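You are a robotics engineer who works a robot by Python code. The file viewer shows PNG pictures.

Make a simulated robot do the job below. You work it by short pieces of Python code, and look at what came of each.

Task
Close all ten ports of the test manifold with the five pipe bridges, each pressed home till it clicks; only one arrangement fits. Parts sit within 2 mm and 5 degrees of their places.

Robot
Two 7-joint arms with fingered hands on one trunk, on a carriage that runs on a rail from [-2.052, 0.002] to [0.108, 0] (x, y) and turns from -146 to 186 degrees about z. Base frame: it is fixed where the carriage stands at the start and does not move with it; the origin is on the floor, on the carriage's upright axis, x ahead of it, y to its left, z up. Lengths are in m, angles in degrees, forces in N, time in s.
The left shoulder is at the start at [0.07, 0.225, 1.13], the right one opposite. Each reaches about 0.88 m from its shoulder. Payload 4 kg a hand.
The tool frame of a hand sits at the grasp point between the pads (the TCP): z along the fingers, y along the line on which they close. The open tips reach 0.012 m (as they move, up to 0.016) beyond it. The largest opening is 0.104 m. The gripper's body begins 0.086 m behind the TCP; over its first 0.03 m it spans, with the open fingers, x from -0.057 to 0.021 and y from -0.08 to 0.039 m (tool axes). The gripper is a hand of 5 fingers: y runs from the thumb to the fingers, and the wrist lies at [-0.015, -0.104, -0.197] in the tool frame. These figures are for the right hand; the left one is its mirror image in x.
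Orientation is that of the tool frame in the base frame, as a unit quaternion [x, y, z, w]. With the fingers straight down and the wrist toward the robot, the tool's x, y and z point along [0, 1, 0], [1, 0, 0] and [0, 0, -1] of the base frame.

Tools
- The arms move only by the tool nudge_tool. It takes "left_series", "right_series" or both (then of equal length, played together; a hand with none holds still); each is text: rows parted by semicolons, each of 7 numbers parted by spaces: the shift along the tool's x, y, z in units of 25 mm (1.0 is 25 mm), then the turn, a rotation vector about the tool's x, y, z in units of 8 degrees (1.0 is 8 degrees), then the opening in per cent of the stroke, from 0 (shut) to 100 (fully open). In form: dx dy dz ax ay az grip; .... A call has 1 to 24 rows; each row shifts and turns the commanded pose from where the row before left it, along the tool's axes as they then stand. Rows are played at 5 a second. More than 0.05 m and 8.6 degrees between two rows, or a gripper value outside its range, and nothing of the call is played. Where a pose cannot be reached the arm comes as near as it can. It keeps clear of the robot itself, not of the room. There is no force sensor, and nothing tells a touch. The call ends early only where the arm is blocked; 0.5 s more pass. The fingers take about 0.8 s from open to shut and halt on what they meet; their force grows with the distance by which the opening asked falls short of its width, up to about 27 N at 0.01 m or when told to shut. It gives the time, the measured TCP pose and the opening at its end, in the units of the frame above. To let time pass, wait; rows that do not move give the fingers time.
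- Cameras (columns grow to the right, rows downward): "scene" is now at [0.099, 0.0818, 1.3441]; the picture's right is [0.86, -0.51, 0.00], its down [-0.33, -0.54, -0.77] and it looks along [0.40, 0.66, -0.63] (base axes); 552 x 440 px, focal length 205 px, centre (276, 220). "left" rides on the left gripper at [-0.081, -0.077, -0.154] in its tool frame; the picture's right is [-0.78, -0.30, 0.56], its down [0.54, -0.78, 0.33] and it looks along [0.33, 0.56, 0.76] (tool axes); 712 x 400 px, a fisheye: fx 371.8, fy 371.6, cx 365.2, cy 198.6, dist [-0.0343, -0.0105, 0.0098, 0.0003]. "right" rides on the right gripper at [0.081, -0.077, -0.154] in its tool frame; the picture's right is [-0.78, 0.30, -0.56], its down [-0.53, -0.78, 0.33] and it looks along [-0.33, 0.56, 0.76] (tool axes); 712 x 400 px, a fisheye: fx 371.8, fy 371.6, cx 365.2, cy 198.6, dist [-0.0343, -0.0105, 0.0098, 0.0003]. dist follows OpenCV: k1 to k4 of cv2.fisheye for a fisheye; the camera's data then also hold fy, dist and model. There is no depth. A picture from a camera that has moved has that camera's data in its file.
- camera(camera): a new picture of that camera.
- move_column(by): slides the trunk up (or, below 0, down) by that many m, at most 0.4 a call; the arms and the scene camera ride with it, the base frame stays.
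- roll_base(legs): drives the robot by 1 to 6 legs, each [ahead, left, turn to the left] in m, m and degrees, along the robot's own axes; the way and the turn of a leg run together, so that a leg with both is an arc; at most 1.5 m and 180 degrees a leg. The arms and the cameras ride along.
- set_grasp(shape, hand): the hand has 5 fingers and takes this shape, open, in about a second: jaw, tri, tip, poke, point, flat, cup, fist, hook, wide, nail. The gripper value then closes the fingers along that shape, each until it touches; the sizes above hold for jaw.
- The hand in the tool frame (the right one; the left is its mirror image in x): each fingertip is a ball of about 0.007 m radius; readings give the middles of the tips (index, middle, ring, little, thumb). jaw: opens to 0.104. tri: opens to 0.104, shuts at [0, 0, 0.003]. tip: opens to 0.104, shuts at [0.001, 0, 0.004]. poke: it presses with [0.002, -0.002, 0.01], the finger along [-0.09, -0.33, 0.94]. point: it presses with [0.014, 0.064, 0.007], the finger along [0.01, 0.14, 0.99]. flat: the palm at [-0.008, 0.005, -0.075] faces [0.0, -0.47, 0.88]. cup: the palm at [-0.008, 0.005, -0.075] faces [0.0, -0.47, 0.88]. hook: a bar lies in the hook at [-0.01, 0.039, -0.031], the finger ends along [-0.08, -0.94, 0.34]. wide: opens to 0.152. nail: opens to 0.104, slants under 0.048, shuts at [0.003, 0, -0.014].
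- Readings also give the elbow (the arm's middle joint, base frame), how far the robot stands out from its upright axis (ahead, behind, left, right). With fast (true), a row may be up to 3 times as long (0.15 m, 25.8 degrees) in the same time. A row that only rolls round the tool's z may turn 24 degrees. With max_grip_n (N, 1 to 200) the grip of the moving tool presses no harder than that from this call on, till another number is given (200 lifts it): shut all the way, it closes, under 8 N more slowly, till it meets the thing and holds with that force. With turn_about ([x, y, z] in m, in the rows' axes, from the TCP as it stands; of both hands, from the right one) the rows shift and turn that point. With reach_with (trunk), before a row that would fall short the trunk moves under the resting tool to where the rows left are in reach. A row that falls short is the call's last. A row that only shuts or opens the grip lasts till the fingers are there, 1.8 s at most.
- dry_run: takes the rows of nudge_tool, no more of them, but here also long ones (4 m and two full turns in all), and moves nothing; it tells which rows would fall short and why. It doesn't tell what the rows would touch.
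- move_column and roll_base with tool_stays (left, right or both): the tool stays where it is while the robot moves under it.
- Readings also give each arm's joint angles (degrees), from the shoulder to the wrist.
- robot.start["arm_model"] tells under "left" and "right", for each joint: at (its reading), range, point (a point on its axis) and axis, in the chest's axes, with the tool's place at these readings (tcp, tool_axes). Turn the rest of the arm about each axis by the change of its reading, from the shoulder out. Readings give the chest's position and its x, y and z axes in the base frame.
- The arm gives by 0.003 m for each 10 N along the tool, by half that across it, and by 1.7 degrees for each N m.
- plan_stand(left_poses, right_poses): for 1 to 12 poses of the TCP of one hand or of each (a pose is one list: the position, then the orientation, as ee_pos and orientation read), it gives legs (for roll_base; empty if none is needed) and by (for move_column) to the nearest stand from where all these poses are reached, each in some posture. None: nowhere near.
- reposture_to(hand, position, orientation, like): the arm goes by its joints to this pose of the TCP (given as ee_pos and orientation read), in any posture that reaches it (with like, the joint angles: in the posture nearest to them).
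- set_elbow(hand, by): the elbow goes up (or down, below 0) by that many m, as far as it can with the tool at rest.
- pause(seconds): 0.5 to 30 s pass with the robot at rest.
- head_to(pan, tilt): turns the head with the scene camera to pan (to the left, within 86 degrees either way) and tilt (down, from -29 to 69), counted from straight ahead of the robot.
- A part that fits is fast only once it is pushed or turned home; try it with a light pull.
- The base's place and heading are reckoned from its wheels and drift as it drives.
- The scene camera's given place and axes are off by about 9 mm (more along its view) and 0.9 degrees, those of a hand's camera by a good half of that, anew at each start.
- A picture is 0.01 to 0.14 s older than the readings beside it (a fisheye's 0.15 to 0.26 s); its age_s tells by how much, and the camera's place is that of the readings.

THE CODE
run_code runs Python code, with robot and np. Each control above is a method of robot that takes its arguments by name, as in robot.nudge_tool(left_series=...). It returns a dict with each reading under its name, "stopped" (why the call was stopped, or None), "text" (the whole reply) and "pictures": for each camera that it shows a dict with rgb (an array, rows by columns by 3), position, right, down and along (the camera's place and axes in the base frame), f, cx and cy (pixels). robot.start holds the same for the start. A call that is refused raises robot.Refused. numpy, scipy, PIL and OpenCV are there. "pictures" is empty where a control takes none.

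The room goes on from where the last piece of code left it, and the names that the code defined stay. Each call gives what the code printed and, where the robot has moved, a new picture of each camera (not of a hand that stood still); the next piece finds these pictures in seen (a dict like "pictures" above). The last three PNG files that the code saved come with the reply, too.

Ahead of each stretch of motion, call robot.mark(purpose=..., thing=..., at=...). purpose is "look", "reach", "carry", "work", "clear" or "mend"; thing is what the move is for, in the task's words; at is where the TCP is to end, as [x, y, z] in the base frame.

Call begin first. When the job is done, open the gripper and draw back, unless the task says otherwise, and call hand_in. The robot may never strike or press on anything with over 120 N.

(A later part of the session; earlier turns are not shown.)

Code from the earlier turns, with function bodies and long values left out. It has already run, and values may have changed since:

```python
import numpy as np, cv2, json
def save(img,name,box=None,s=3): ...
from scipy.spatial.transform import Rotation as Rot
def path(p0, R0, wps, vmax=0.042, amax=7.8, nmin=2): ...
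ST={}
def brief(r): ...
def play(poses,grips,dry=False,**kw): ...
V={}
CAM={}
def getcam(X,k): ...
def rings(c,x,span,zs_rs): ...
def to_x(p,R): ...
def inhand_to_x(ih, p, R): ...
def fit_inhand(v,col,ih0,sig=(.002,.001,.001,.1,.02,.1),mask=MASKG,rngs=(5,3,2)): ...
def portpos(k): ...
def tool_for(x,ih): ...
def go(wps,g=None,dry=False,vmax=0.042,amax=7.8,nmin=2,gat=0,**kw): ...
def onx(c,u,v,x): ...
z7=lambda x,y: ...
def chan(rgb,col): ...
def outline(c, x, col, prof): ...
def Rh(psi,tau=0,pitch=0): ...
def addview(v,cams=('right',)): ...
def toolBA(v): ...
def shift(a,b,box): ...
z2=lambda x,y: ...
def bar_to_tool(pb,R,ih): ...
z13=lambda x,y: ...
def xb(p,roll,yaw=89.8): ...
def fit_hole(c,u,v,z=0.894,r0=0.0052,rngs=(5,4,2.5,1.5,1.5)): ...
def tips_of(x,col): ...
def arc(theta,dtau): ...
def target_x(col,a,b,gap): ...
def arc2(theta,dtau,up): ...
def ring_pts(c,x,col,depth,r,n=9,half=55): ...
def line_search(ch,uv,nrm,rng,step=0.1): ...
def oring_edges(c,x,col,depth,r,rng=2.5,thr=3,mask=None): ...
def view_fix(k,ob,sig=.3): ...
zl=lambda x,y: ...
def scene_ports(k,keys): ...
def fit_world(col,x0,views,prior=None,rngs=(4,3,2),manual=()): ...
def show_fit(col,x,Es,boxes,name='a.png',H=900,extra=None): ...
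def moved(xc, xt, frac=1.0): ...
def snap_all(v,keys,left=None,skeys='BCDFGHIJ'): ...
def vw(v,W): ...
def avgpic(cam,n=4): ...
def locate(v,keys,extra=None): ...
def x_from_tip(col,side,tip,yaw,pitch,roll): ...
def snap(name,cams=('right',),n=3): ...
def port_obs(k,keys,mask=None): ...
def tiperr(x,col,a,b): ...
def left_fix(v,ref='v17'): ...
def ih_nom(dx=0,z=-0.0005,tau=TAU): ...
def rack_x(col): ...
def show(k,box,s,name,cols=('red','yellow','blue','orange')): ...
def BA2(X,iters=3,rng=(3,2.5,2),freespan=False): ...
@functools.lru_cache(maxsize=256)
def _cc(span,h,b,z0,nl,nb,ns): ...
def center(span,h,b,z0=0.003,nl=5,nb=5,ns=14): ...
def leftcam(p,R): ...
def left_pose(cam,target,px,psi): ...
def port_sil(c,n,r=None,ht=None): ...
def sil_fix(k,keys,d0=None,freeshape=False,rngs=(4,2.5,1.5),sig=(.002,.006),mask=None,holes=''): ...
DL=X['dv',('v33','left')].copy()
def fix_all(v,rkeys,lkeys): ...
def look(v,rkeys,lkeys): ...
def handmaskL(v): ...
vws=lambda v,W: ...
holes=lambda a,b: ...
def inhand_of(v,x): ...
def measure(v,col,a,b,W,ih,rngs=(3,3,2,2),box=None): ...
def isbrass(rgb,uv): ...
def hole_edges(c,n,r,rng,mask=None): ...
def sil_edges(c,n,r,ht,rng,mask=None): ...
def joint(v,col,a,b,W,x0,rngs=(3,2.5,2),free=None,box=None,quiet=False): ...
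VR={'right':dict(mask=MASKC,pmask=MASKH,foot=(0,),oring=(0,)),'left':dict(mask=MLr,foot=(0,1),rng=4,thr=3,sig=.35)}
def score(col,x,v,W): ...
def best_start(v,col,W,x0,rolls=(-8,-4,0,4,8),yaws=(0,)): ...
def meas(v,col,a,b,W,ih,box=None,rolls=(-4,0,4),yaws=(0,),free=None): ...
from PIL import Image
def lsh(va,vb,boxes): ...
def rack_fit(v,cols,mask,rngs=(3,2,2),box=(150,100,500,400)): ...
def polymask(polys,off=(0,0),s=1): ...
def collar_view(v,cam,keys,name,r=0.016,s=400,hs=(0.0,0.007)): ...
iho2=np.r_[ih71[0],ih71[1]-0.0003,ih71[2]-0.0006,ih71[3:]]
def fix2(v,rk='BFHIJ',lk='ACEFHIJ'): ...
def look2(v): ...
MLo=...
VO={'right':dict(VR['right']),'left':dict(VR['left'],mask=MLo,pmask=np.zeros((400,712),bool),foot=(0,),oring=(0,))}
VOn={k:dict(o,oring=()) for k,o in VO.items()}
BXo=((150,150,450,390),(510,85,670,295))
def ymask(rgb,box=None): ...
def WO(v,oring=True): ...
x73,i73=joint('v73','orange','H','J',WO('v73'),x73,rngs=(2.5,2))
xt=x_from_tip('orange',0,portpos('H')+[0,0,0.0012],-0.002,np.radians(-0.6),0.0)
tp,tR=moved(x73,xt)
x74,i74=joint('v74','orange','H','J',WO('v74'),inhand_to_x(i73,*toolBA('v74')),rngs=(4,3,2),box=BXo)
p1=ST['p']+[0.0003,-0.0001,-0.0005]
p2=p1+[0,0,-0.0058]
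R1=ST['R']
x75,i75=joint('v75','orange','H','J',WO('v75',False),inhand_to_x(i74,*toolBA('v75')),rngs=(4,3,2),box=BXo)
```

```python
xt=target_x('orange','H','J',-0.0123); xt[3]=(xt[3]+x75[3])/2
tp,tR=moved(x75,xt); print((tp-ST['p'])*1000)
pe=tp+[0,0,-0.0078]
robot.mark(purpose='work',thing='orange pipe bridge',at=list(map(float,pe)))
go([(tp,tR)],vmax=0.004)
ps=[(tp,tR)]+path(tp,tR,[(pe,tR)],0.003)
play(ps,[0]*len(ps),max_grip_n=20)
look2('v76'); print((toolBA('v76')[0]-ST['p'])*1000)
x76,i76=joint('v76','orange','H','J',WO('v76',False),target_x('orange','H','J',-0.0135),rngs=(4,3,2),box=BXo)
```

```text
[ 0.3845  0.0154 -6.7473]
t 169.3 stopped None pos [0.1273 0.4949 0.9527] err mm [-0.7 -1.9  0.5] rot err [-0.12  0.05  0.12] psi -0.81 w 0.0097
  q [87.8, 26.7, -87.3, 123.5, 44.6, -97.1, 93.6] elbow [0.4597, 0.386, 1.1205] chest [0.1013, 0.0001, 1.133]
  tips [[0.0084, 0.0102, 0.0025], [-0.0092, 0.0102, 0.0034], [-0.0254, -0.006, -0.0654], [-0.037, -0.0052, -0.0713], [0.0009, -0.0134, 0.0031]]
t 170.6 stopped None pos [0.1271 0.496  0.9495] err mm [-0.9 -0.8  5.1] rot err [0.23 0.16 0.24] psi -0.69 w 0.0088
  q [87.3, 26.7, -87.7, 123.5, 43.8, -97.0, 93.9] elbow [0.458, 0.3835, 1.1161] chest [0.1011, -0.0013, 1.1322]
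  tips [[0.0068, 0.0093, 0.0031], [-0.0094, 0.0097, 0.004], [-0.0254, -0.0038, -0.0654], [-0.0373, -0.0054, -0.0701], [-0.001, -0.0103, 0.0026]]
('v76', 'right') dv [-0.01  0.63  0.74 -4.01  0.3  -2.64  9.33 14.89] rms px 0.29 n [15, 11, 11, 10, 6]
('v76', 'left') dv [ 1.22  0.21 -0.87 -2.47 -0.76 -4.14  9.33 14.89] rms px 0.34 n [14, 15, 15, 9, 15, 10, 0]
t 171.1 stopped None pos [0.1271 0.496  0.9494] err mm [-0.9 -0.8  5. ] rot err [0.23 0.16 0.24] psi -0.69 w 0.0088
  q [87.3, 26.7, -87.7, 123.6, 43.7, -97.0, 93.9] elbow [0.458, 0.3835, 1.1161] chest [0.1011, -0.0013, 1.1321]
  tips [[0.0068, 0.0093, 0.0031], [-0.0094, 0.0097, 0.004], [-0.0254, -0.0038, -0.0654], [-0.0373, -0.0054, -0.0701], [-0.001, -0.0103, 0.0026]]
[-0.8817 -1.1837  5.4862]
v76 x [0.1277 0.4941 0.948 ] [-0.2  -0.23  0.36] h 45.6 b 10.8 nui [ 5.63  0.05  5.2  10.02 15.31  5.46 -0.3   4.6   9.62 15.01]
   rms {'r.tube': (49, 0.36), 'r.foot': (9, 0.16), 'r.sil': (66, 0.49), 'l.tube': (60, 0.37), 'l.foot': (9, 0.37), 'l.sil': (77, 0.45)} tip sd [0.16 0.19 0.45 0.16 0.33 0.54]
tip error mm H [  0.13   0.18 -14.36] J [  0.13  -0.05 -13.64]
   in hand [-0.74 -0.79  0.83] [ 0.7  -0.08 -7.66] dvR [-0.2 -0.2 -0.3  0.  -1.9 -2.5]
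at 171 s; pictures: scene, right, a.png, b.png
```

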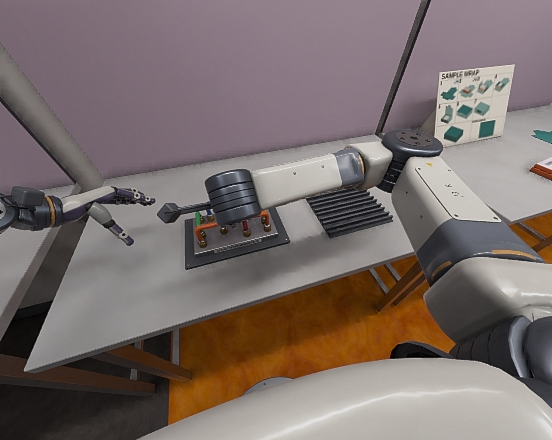

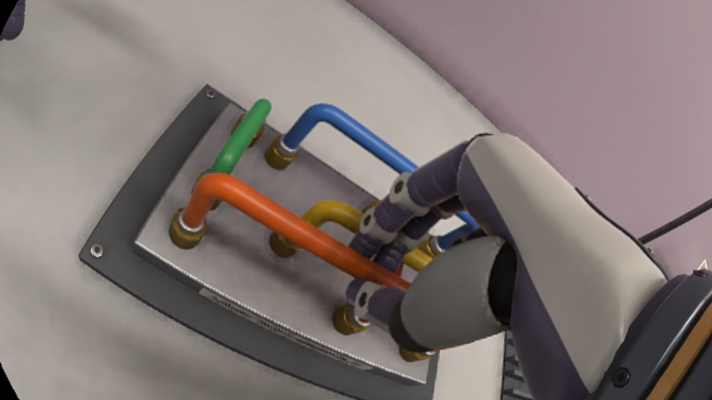

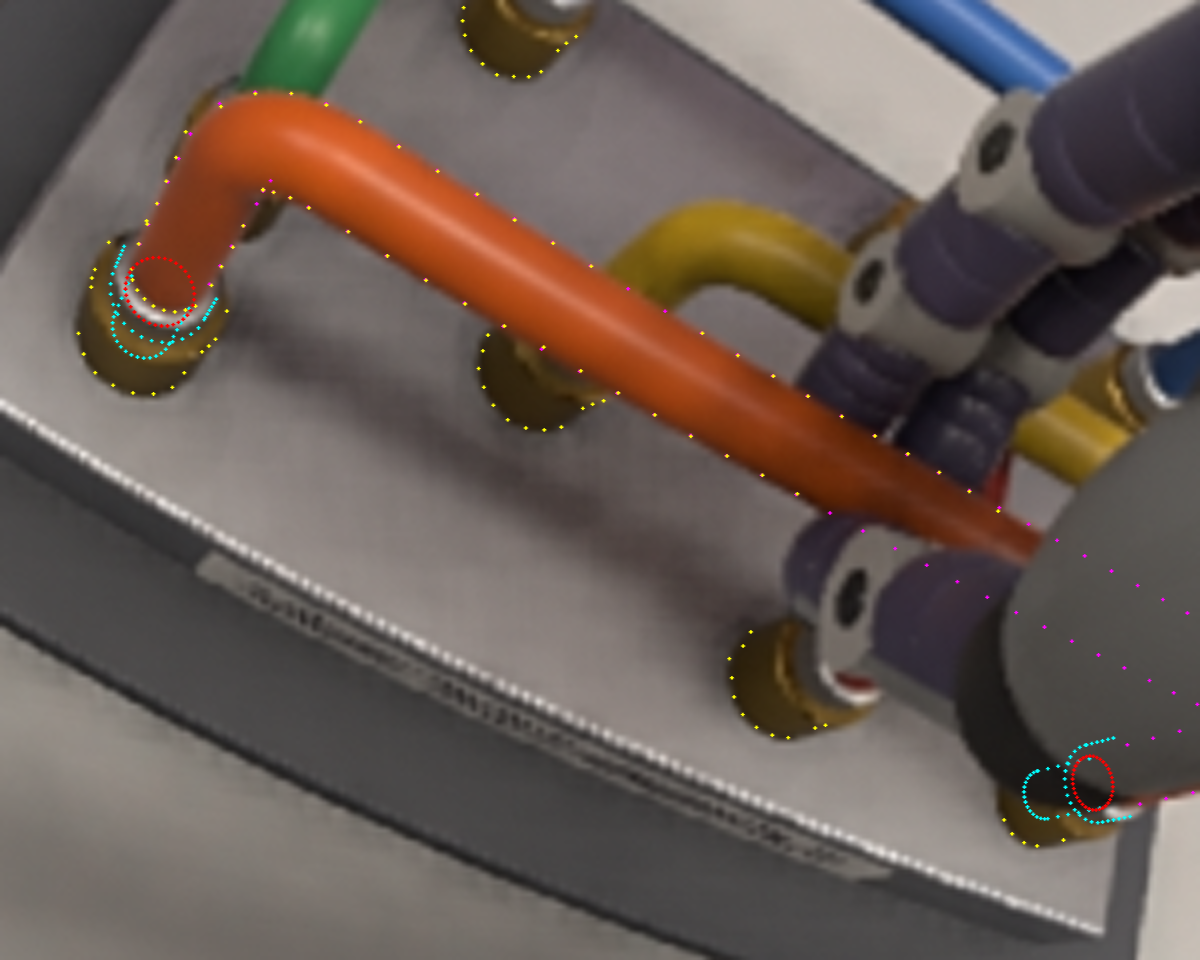

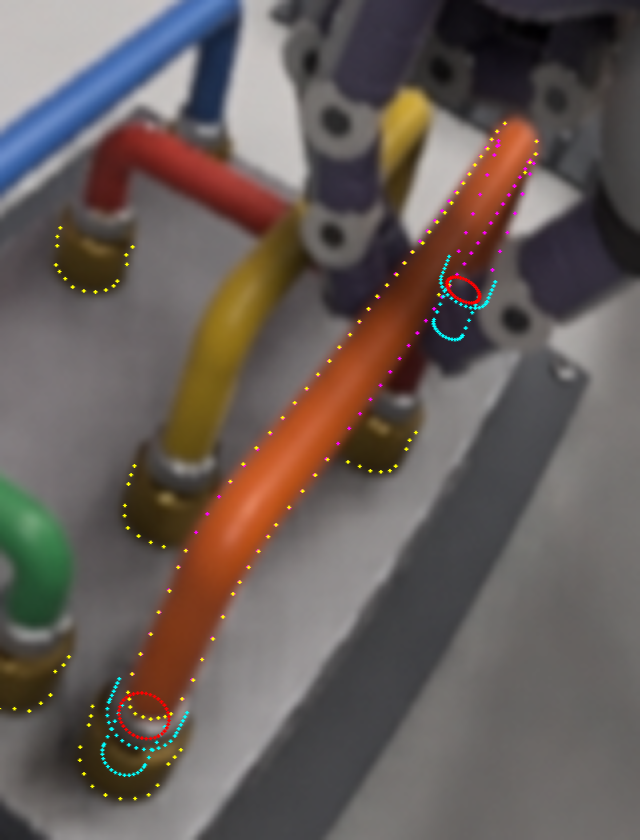

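```python
tp=np.r_[ST['p'][:2],0.9520]
robot.mark(purpose='work',thing='orange pipe bridge',at=list(map(float,tp)))
go([(tp,ST['R'])],vmax=0.004)
look2('v77'); print((toolBA('v77')[0]-ST['p'])*1000)
x77,i77=joint('v77','orange','H','J',WO('v77',False),target_x('orange','H','J',-0.0135),rngs=(4,3,2),box=BXo)
```

```text
t 171.8 stopped None pos [0.126  0.4953 0.951 ] err mm [-2.  -1.5 -1. ] rot err [-0.23  0.05  0.23] psi -0.69 w 0.0087
  q [87.5, 26.7, -87.3, 123.5, 44.5, -97.3, 93.6] elbow [0.4607, 0.3843, 1.1194] chest [0.101, 0.0012, 1.1313]
  tips [[0.0068, 0.0093, 0.0031], [-0.0094, 0.0097, 0.004], [-0.0254, -0.0038, -0.0654], [-0.0373, -0.0054, -0.0701], [-0.001, -0.0103, 0.0026]]
('v77', 'right') dv [ 1.28  0.86  0.1  -7.52  1.3  -3.39  9.33 14.89] rms px 0.32 n [14, 9, 12, 13, 7]
('v77', 'left') dv [ 1.5   0.94 -1.71 -2.61 -1.35 -2.48  9.33 14.89] rms px 0.32 n [15, 16, 15, 11, 15, 9, 0]
t 172.3 stopped None pos [0.126  0.4953 0.9512] err mm [-2.  -1.5 -0.8] rot err [-0.23  0.05  0.23] psi -0.69 w 0.0088
  q [87.5, 26.7, -87.3, 123.5, 44.4, -97.3, 93.6] elbow [0.4607, 0.3843, 1.1194] chest [0.1012, 0.001, 1.1315]
  tips [[0.0068, 0.0093, 0.0031], [-0.0094, 0.0097, 0.004], [-0.0254, -0.0038, -0.0654], [-0.0373, -0.0054, -0.0701], [-0.001, -0.0103, 0.0026]]
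[-0.4559 -0.7146 -0.786 ]
v77 x [0.1278 0.494  0.948 ] [-0.19 -0.08  0.41] h 45.7 b 10.6 nui [ 5.6   0.06  5.2  10.13 15.12  5.48 -0.29  4.6   9.59 14.87]
   rms {'r.tube': (49, 0.36), 'r.foot': (9, 0.19), 'r.sil': (66, 0.42), 'l.tube': (60, 0.41), 'l.foot': (9, 0.3), 'l.sil': (78, 0.46)} tip sd [0.16 0.19 0.46 0.16 0.32 0.54]
tip error mm H [  0.02   0.12 -14.14] J [  0.02  -0.08 -13.88]
   in hand [-0.74 -1.1   2.33] [ 0.69  0.24 -7.27] dvR [ 0.8 -0.4 -0.8  0.9 -2.5 -3.4]
at 172 s; pictures: scene, a.png, b.png
```

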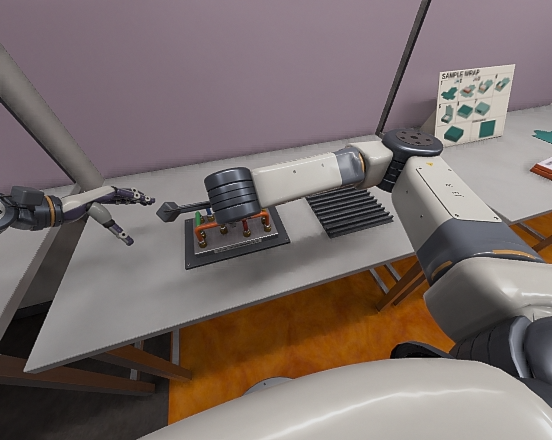

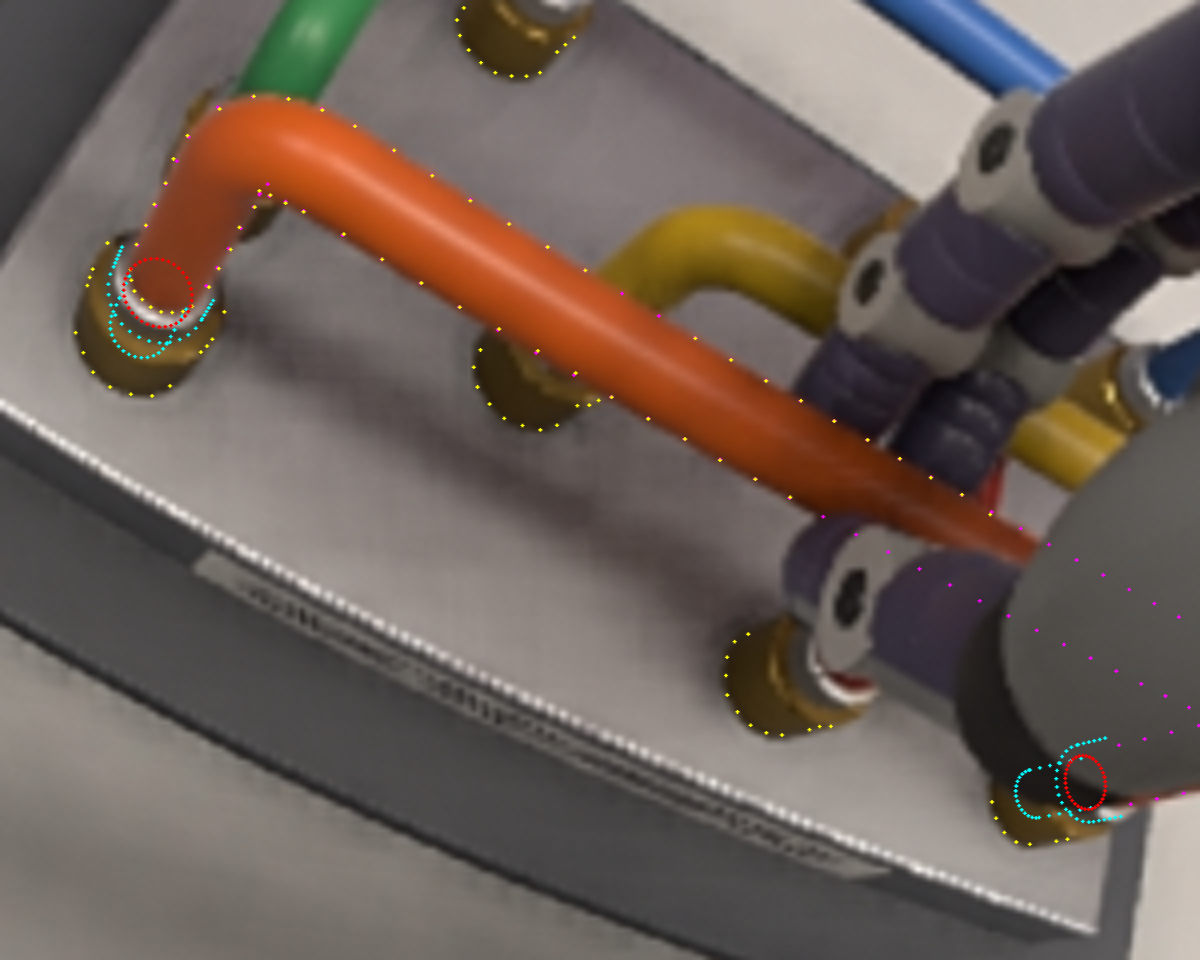

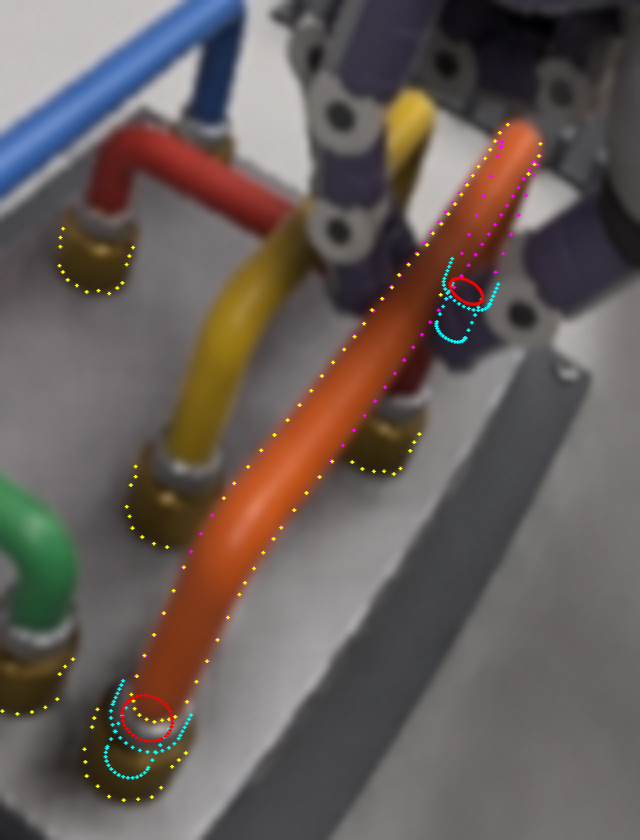

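```python
R0=ST['R']; P0=ST['p']; R1=Rh(0,-12)
pe=np.array([0.27,0.44,1.05])
ps=[(P0,R0)]+path(P0,R0,[(P0+[0,-0.001,0.026],R0),(np.array([0.17,0.475,1.02]),R0),(pe,R1)],0.032)
gr=[16]*3+[100]*(len(ps)-3)
print(np.array([q[0] for q in ps]).round(3))
gr=[16 if q[0][2]<0.995 else 100 for q in ps]
robot.mark(purpose='clear',thing='orange pipe bridge',at=list(map(float,pe)))
play(ps,gr,max_grip_n=200)
snap('v78',('right','left','scene'),n=4); addview('v78'); brief(ST['r'])
save(V['v78']['left']['rgb'],'b.png',(430,70,680,310),5)
Image.fromarray(V['v78']['right']['rgb']).save('r.png')
save(V['v78']['scene']['rgb'],'a.png',(170,160,410,280),6)
```

```text
[[0.128 0.497 0.952]
 [0.128 0.497 0.964]
 [0.13  0.494 0.987]
 [0.152 0.483 1.009]
 [0.178 0.472 1.024]
 [0.204 0.462 1.036]
 [0.232 0.452 1.045]
 [0.259 0.443 1.049]
 [0.27  0.44  1.05 ]]
t 175.0 stopped None pos [0.2699 0.4396 1.0512] err mm [-0.1 -0.4  1.2] rot err [-0.18  0.01 -0.11] psi -0.11 w 0.101
  q [94.1, 56.5, -72.2, 143.7, 59.4, -96.5, 81.8] elbow [0.6013, 0.2734, 1.1568] chest [0.1015, 0.0008, 1.1371]
  tips [[0.0088, 0.0578, 0.003], [-0.0086, 0.0584, 0.0037], [-0.0255, -0.0067, -0.0555], [-0.0358, -0.0088, -0.0616], [0.0003, -0.0605, 0.002]]
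t 175.5 stopped None pos [0.27   0.4396 1.0511] err mm [ 0.  -0.4  1.1] rot err [-0.18  0.01 -0.11] psi -0.11 w 0.101
  q [94.1, 56.4, -72.3, 143.6, 59.4, -96.6, 81.8] elbow [0.5995, 0.276, 1.1576] chest [0.1017, 0.0007, 1.1371]
  tips [[0.0088, 0.0578, 0.003], [-0.0086, 0.0584, 0.0037], [-0.0255, -0.0067, -0.0555], [-0.0358, -0.0088, -0.0616], [0.0003, -0.0605, 0.002]]
at 176 s; pictures: scene, right, b.png, r.png, a.png
```

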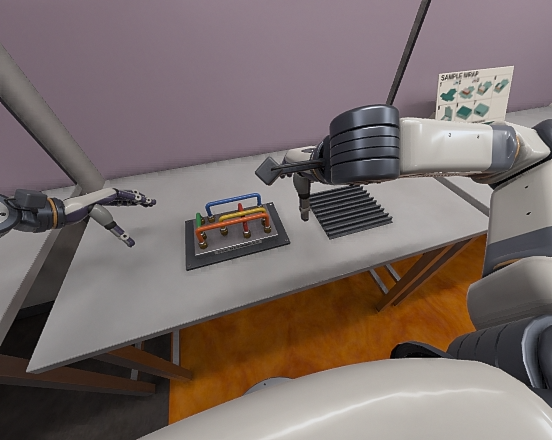

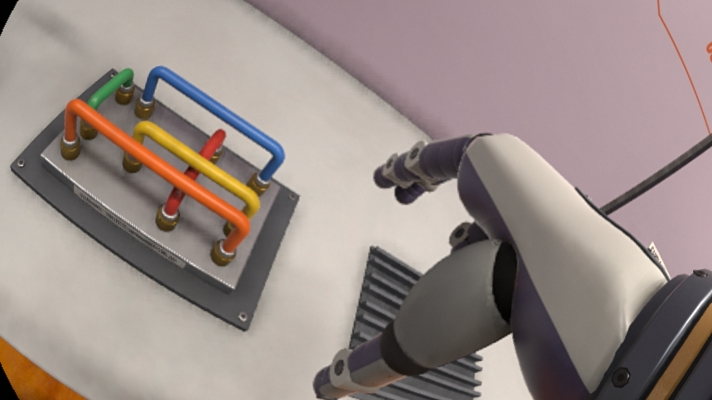

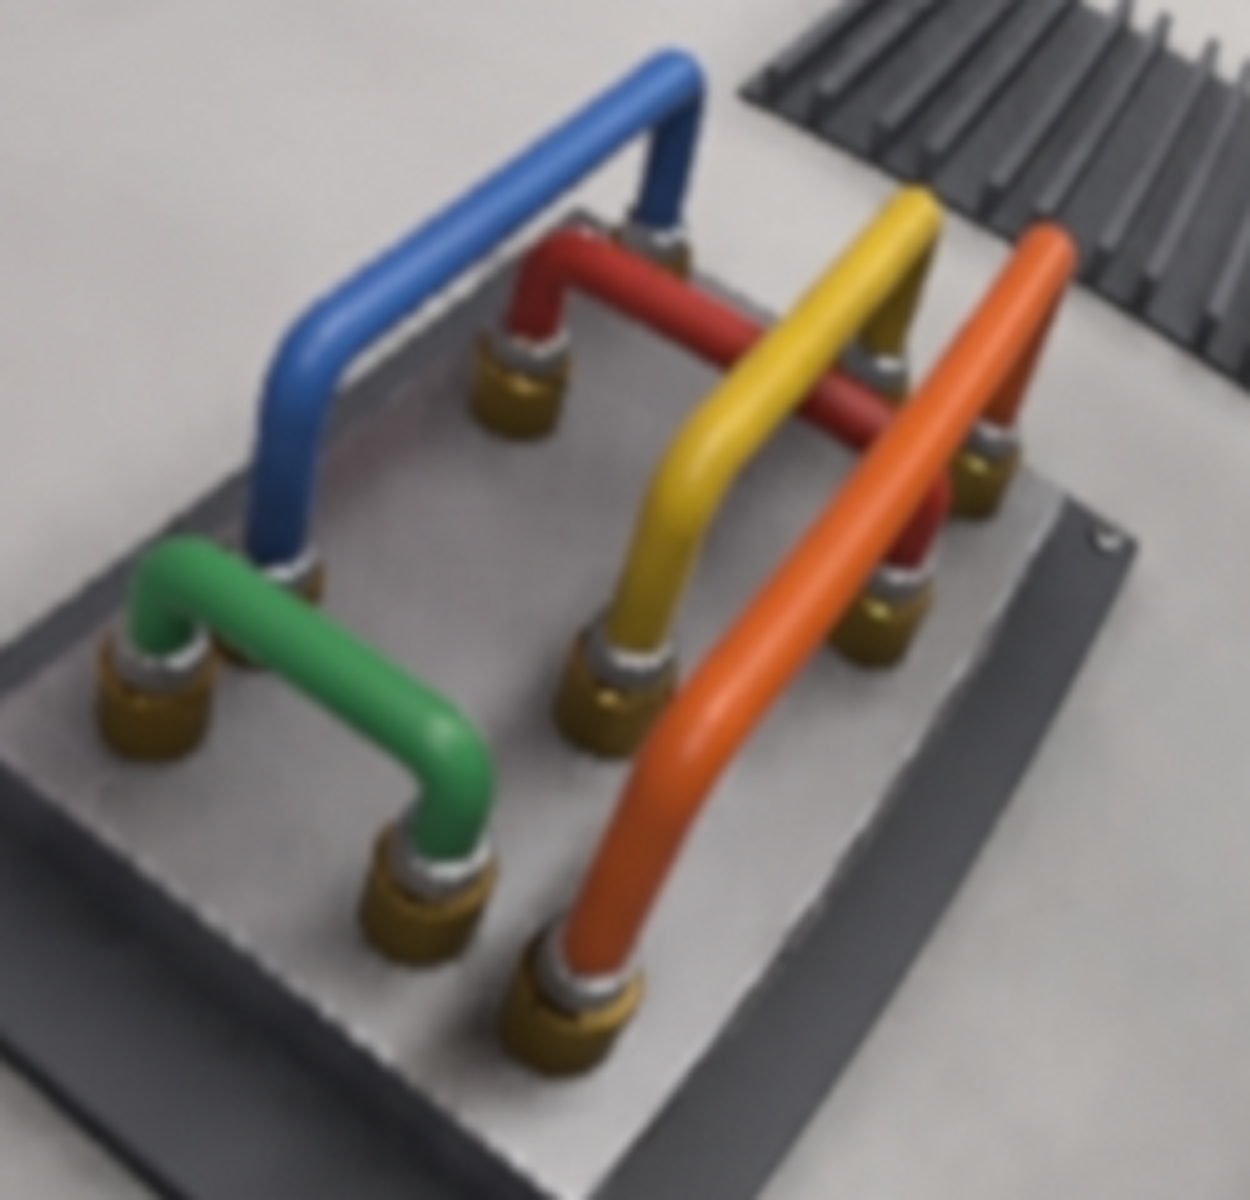

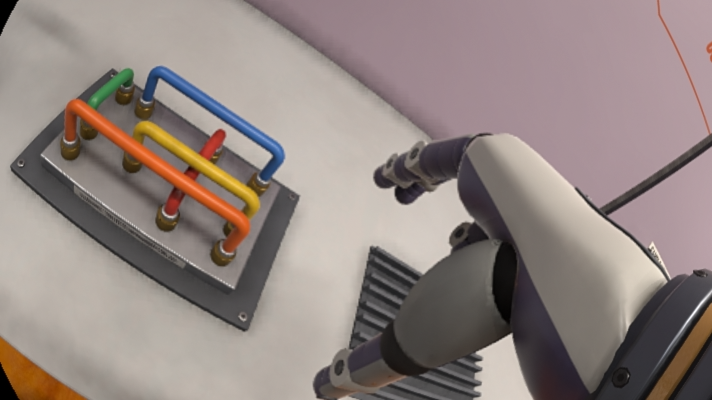

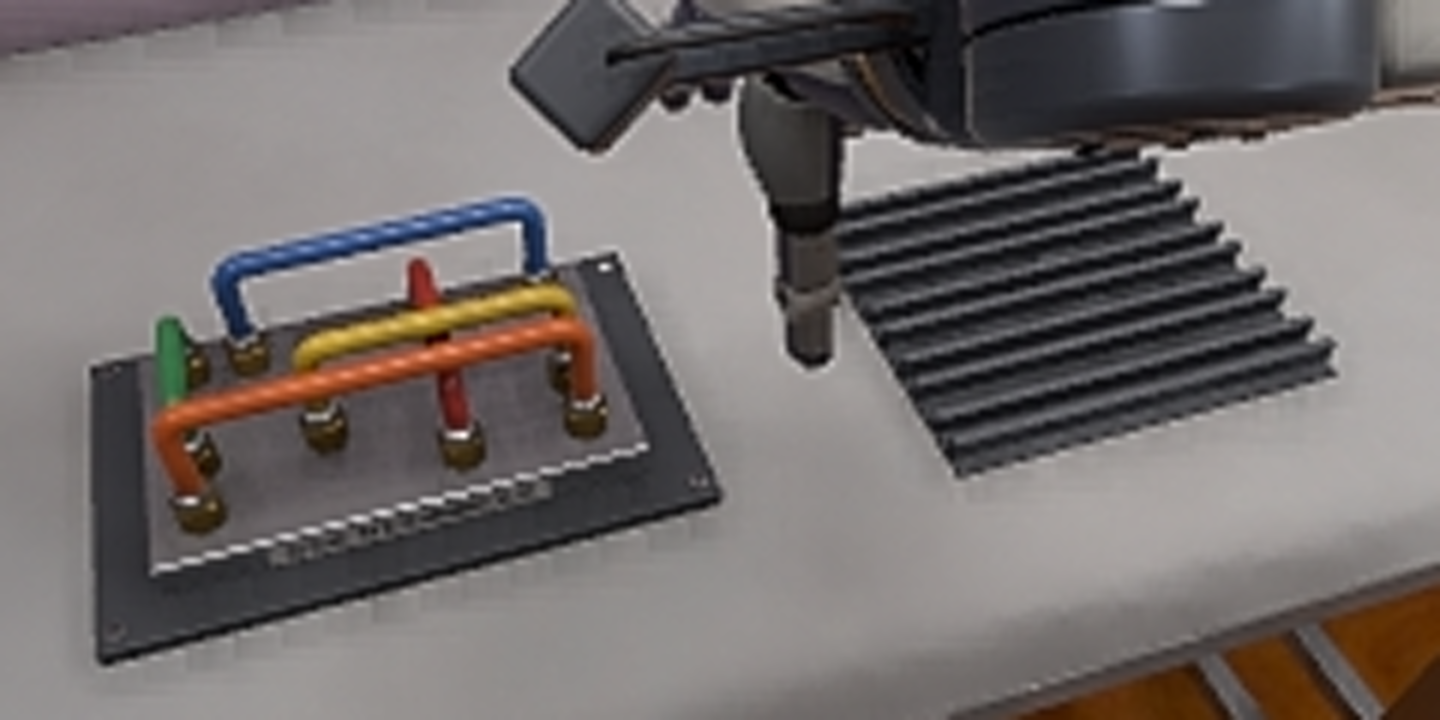

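```python
fix2('v78','ABDFHIJ','ACEFHIJ')
Image.fromarray(np.vstack([collar_view('v78','right','ABDHI',None,s=300),np.hstack([collar_view('v78','right','J',None,s=300),collar_view('v78','left','AECD',None,s=300)]),collar_view('v78','left','FGHIJ',None,s=300)])).save('a.png')
r=ST['r']; Rl=Rot.from_quat(r['left_orientation']).as_matrix(); print((np.array(r['left_fingertips'])@Rl.T+r['left_ee_pos']).round(3))
```

```text
('v78', 'right') dv [-0.07 -0.64  0.43 -0.3  -1.69 -0.17  9.33 14.89] rms px 0.28 n [13, 12, 8, 12, 16, 15, 14]
('v78', 'left') dv [ 1.49  0.47 -1.35 -1.71 -0.37 -3.53  9.32 14.89] rms px 0.31 n [14, 16, 15, 10, 15, 10, 7]
[[-0.059  0.6    0.977]
 [-0.071  0.608  0.968]
 [-0.086  0.616  0.962]
 [-0.108  0.62   0.971]
 [-0.107  0.495  0.956]]
at 176 s; pictures: a.png
```

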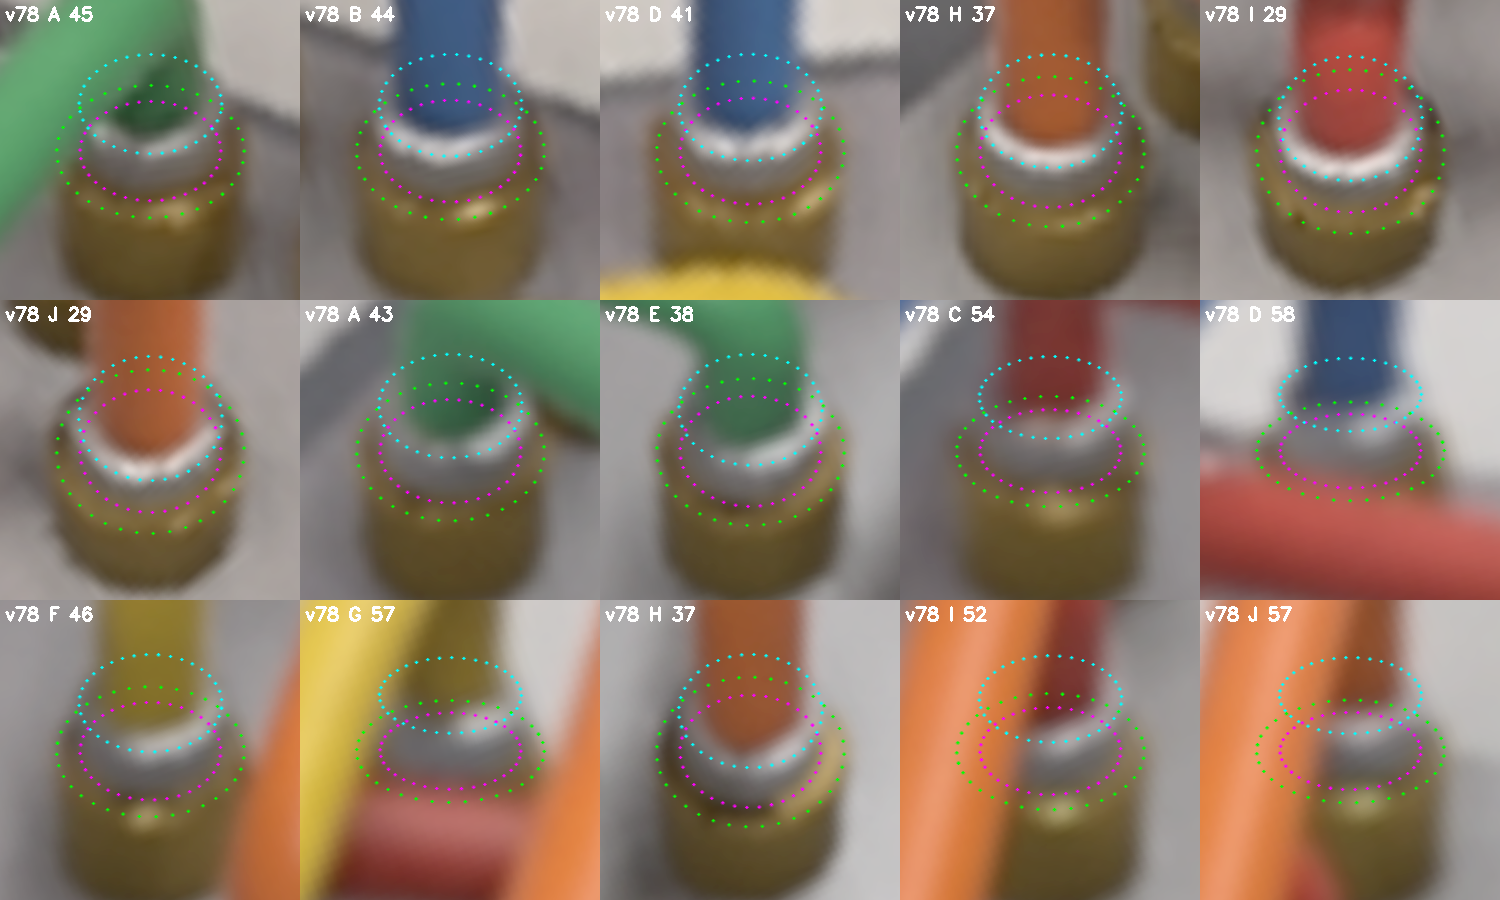

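Request:
hand_in()

```text
Handed in.
```

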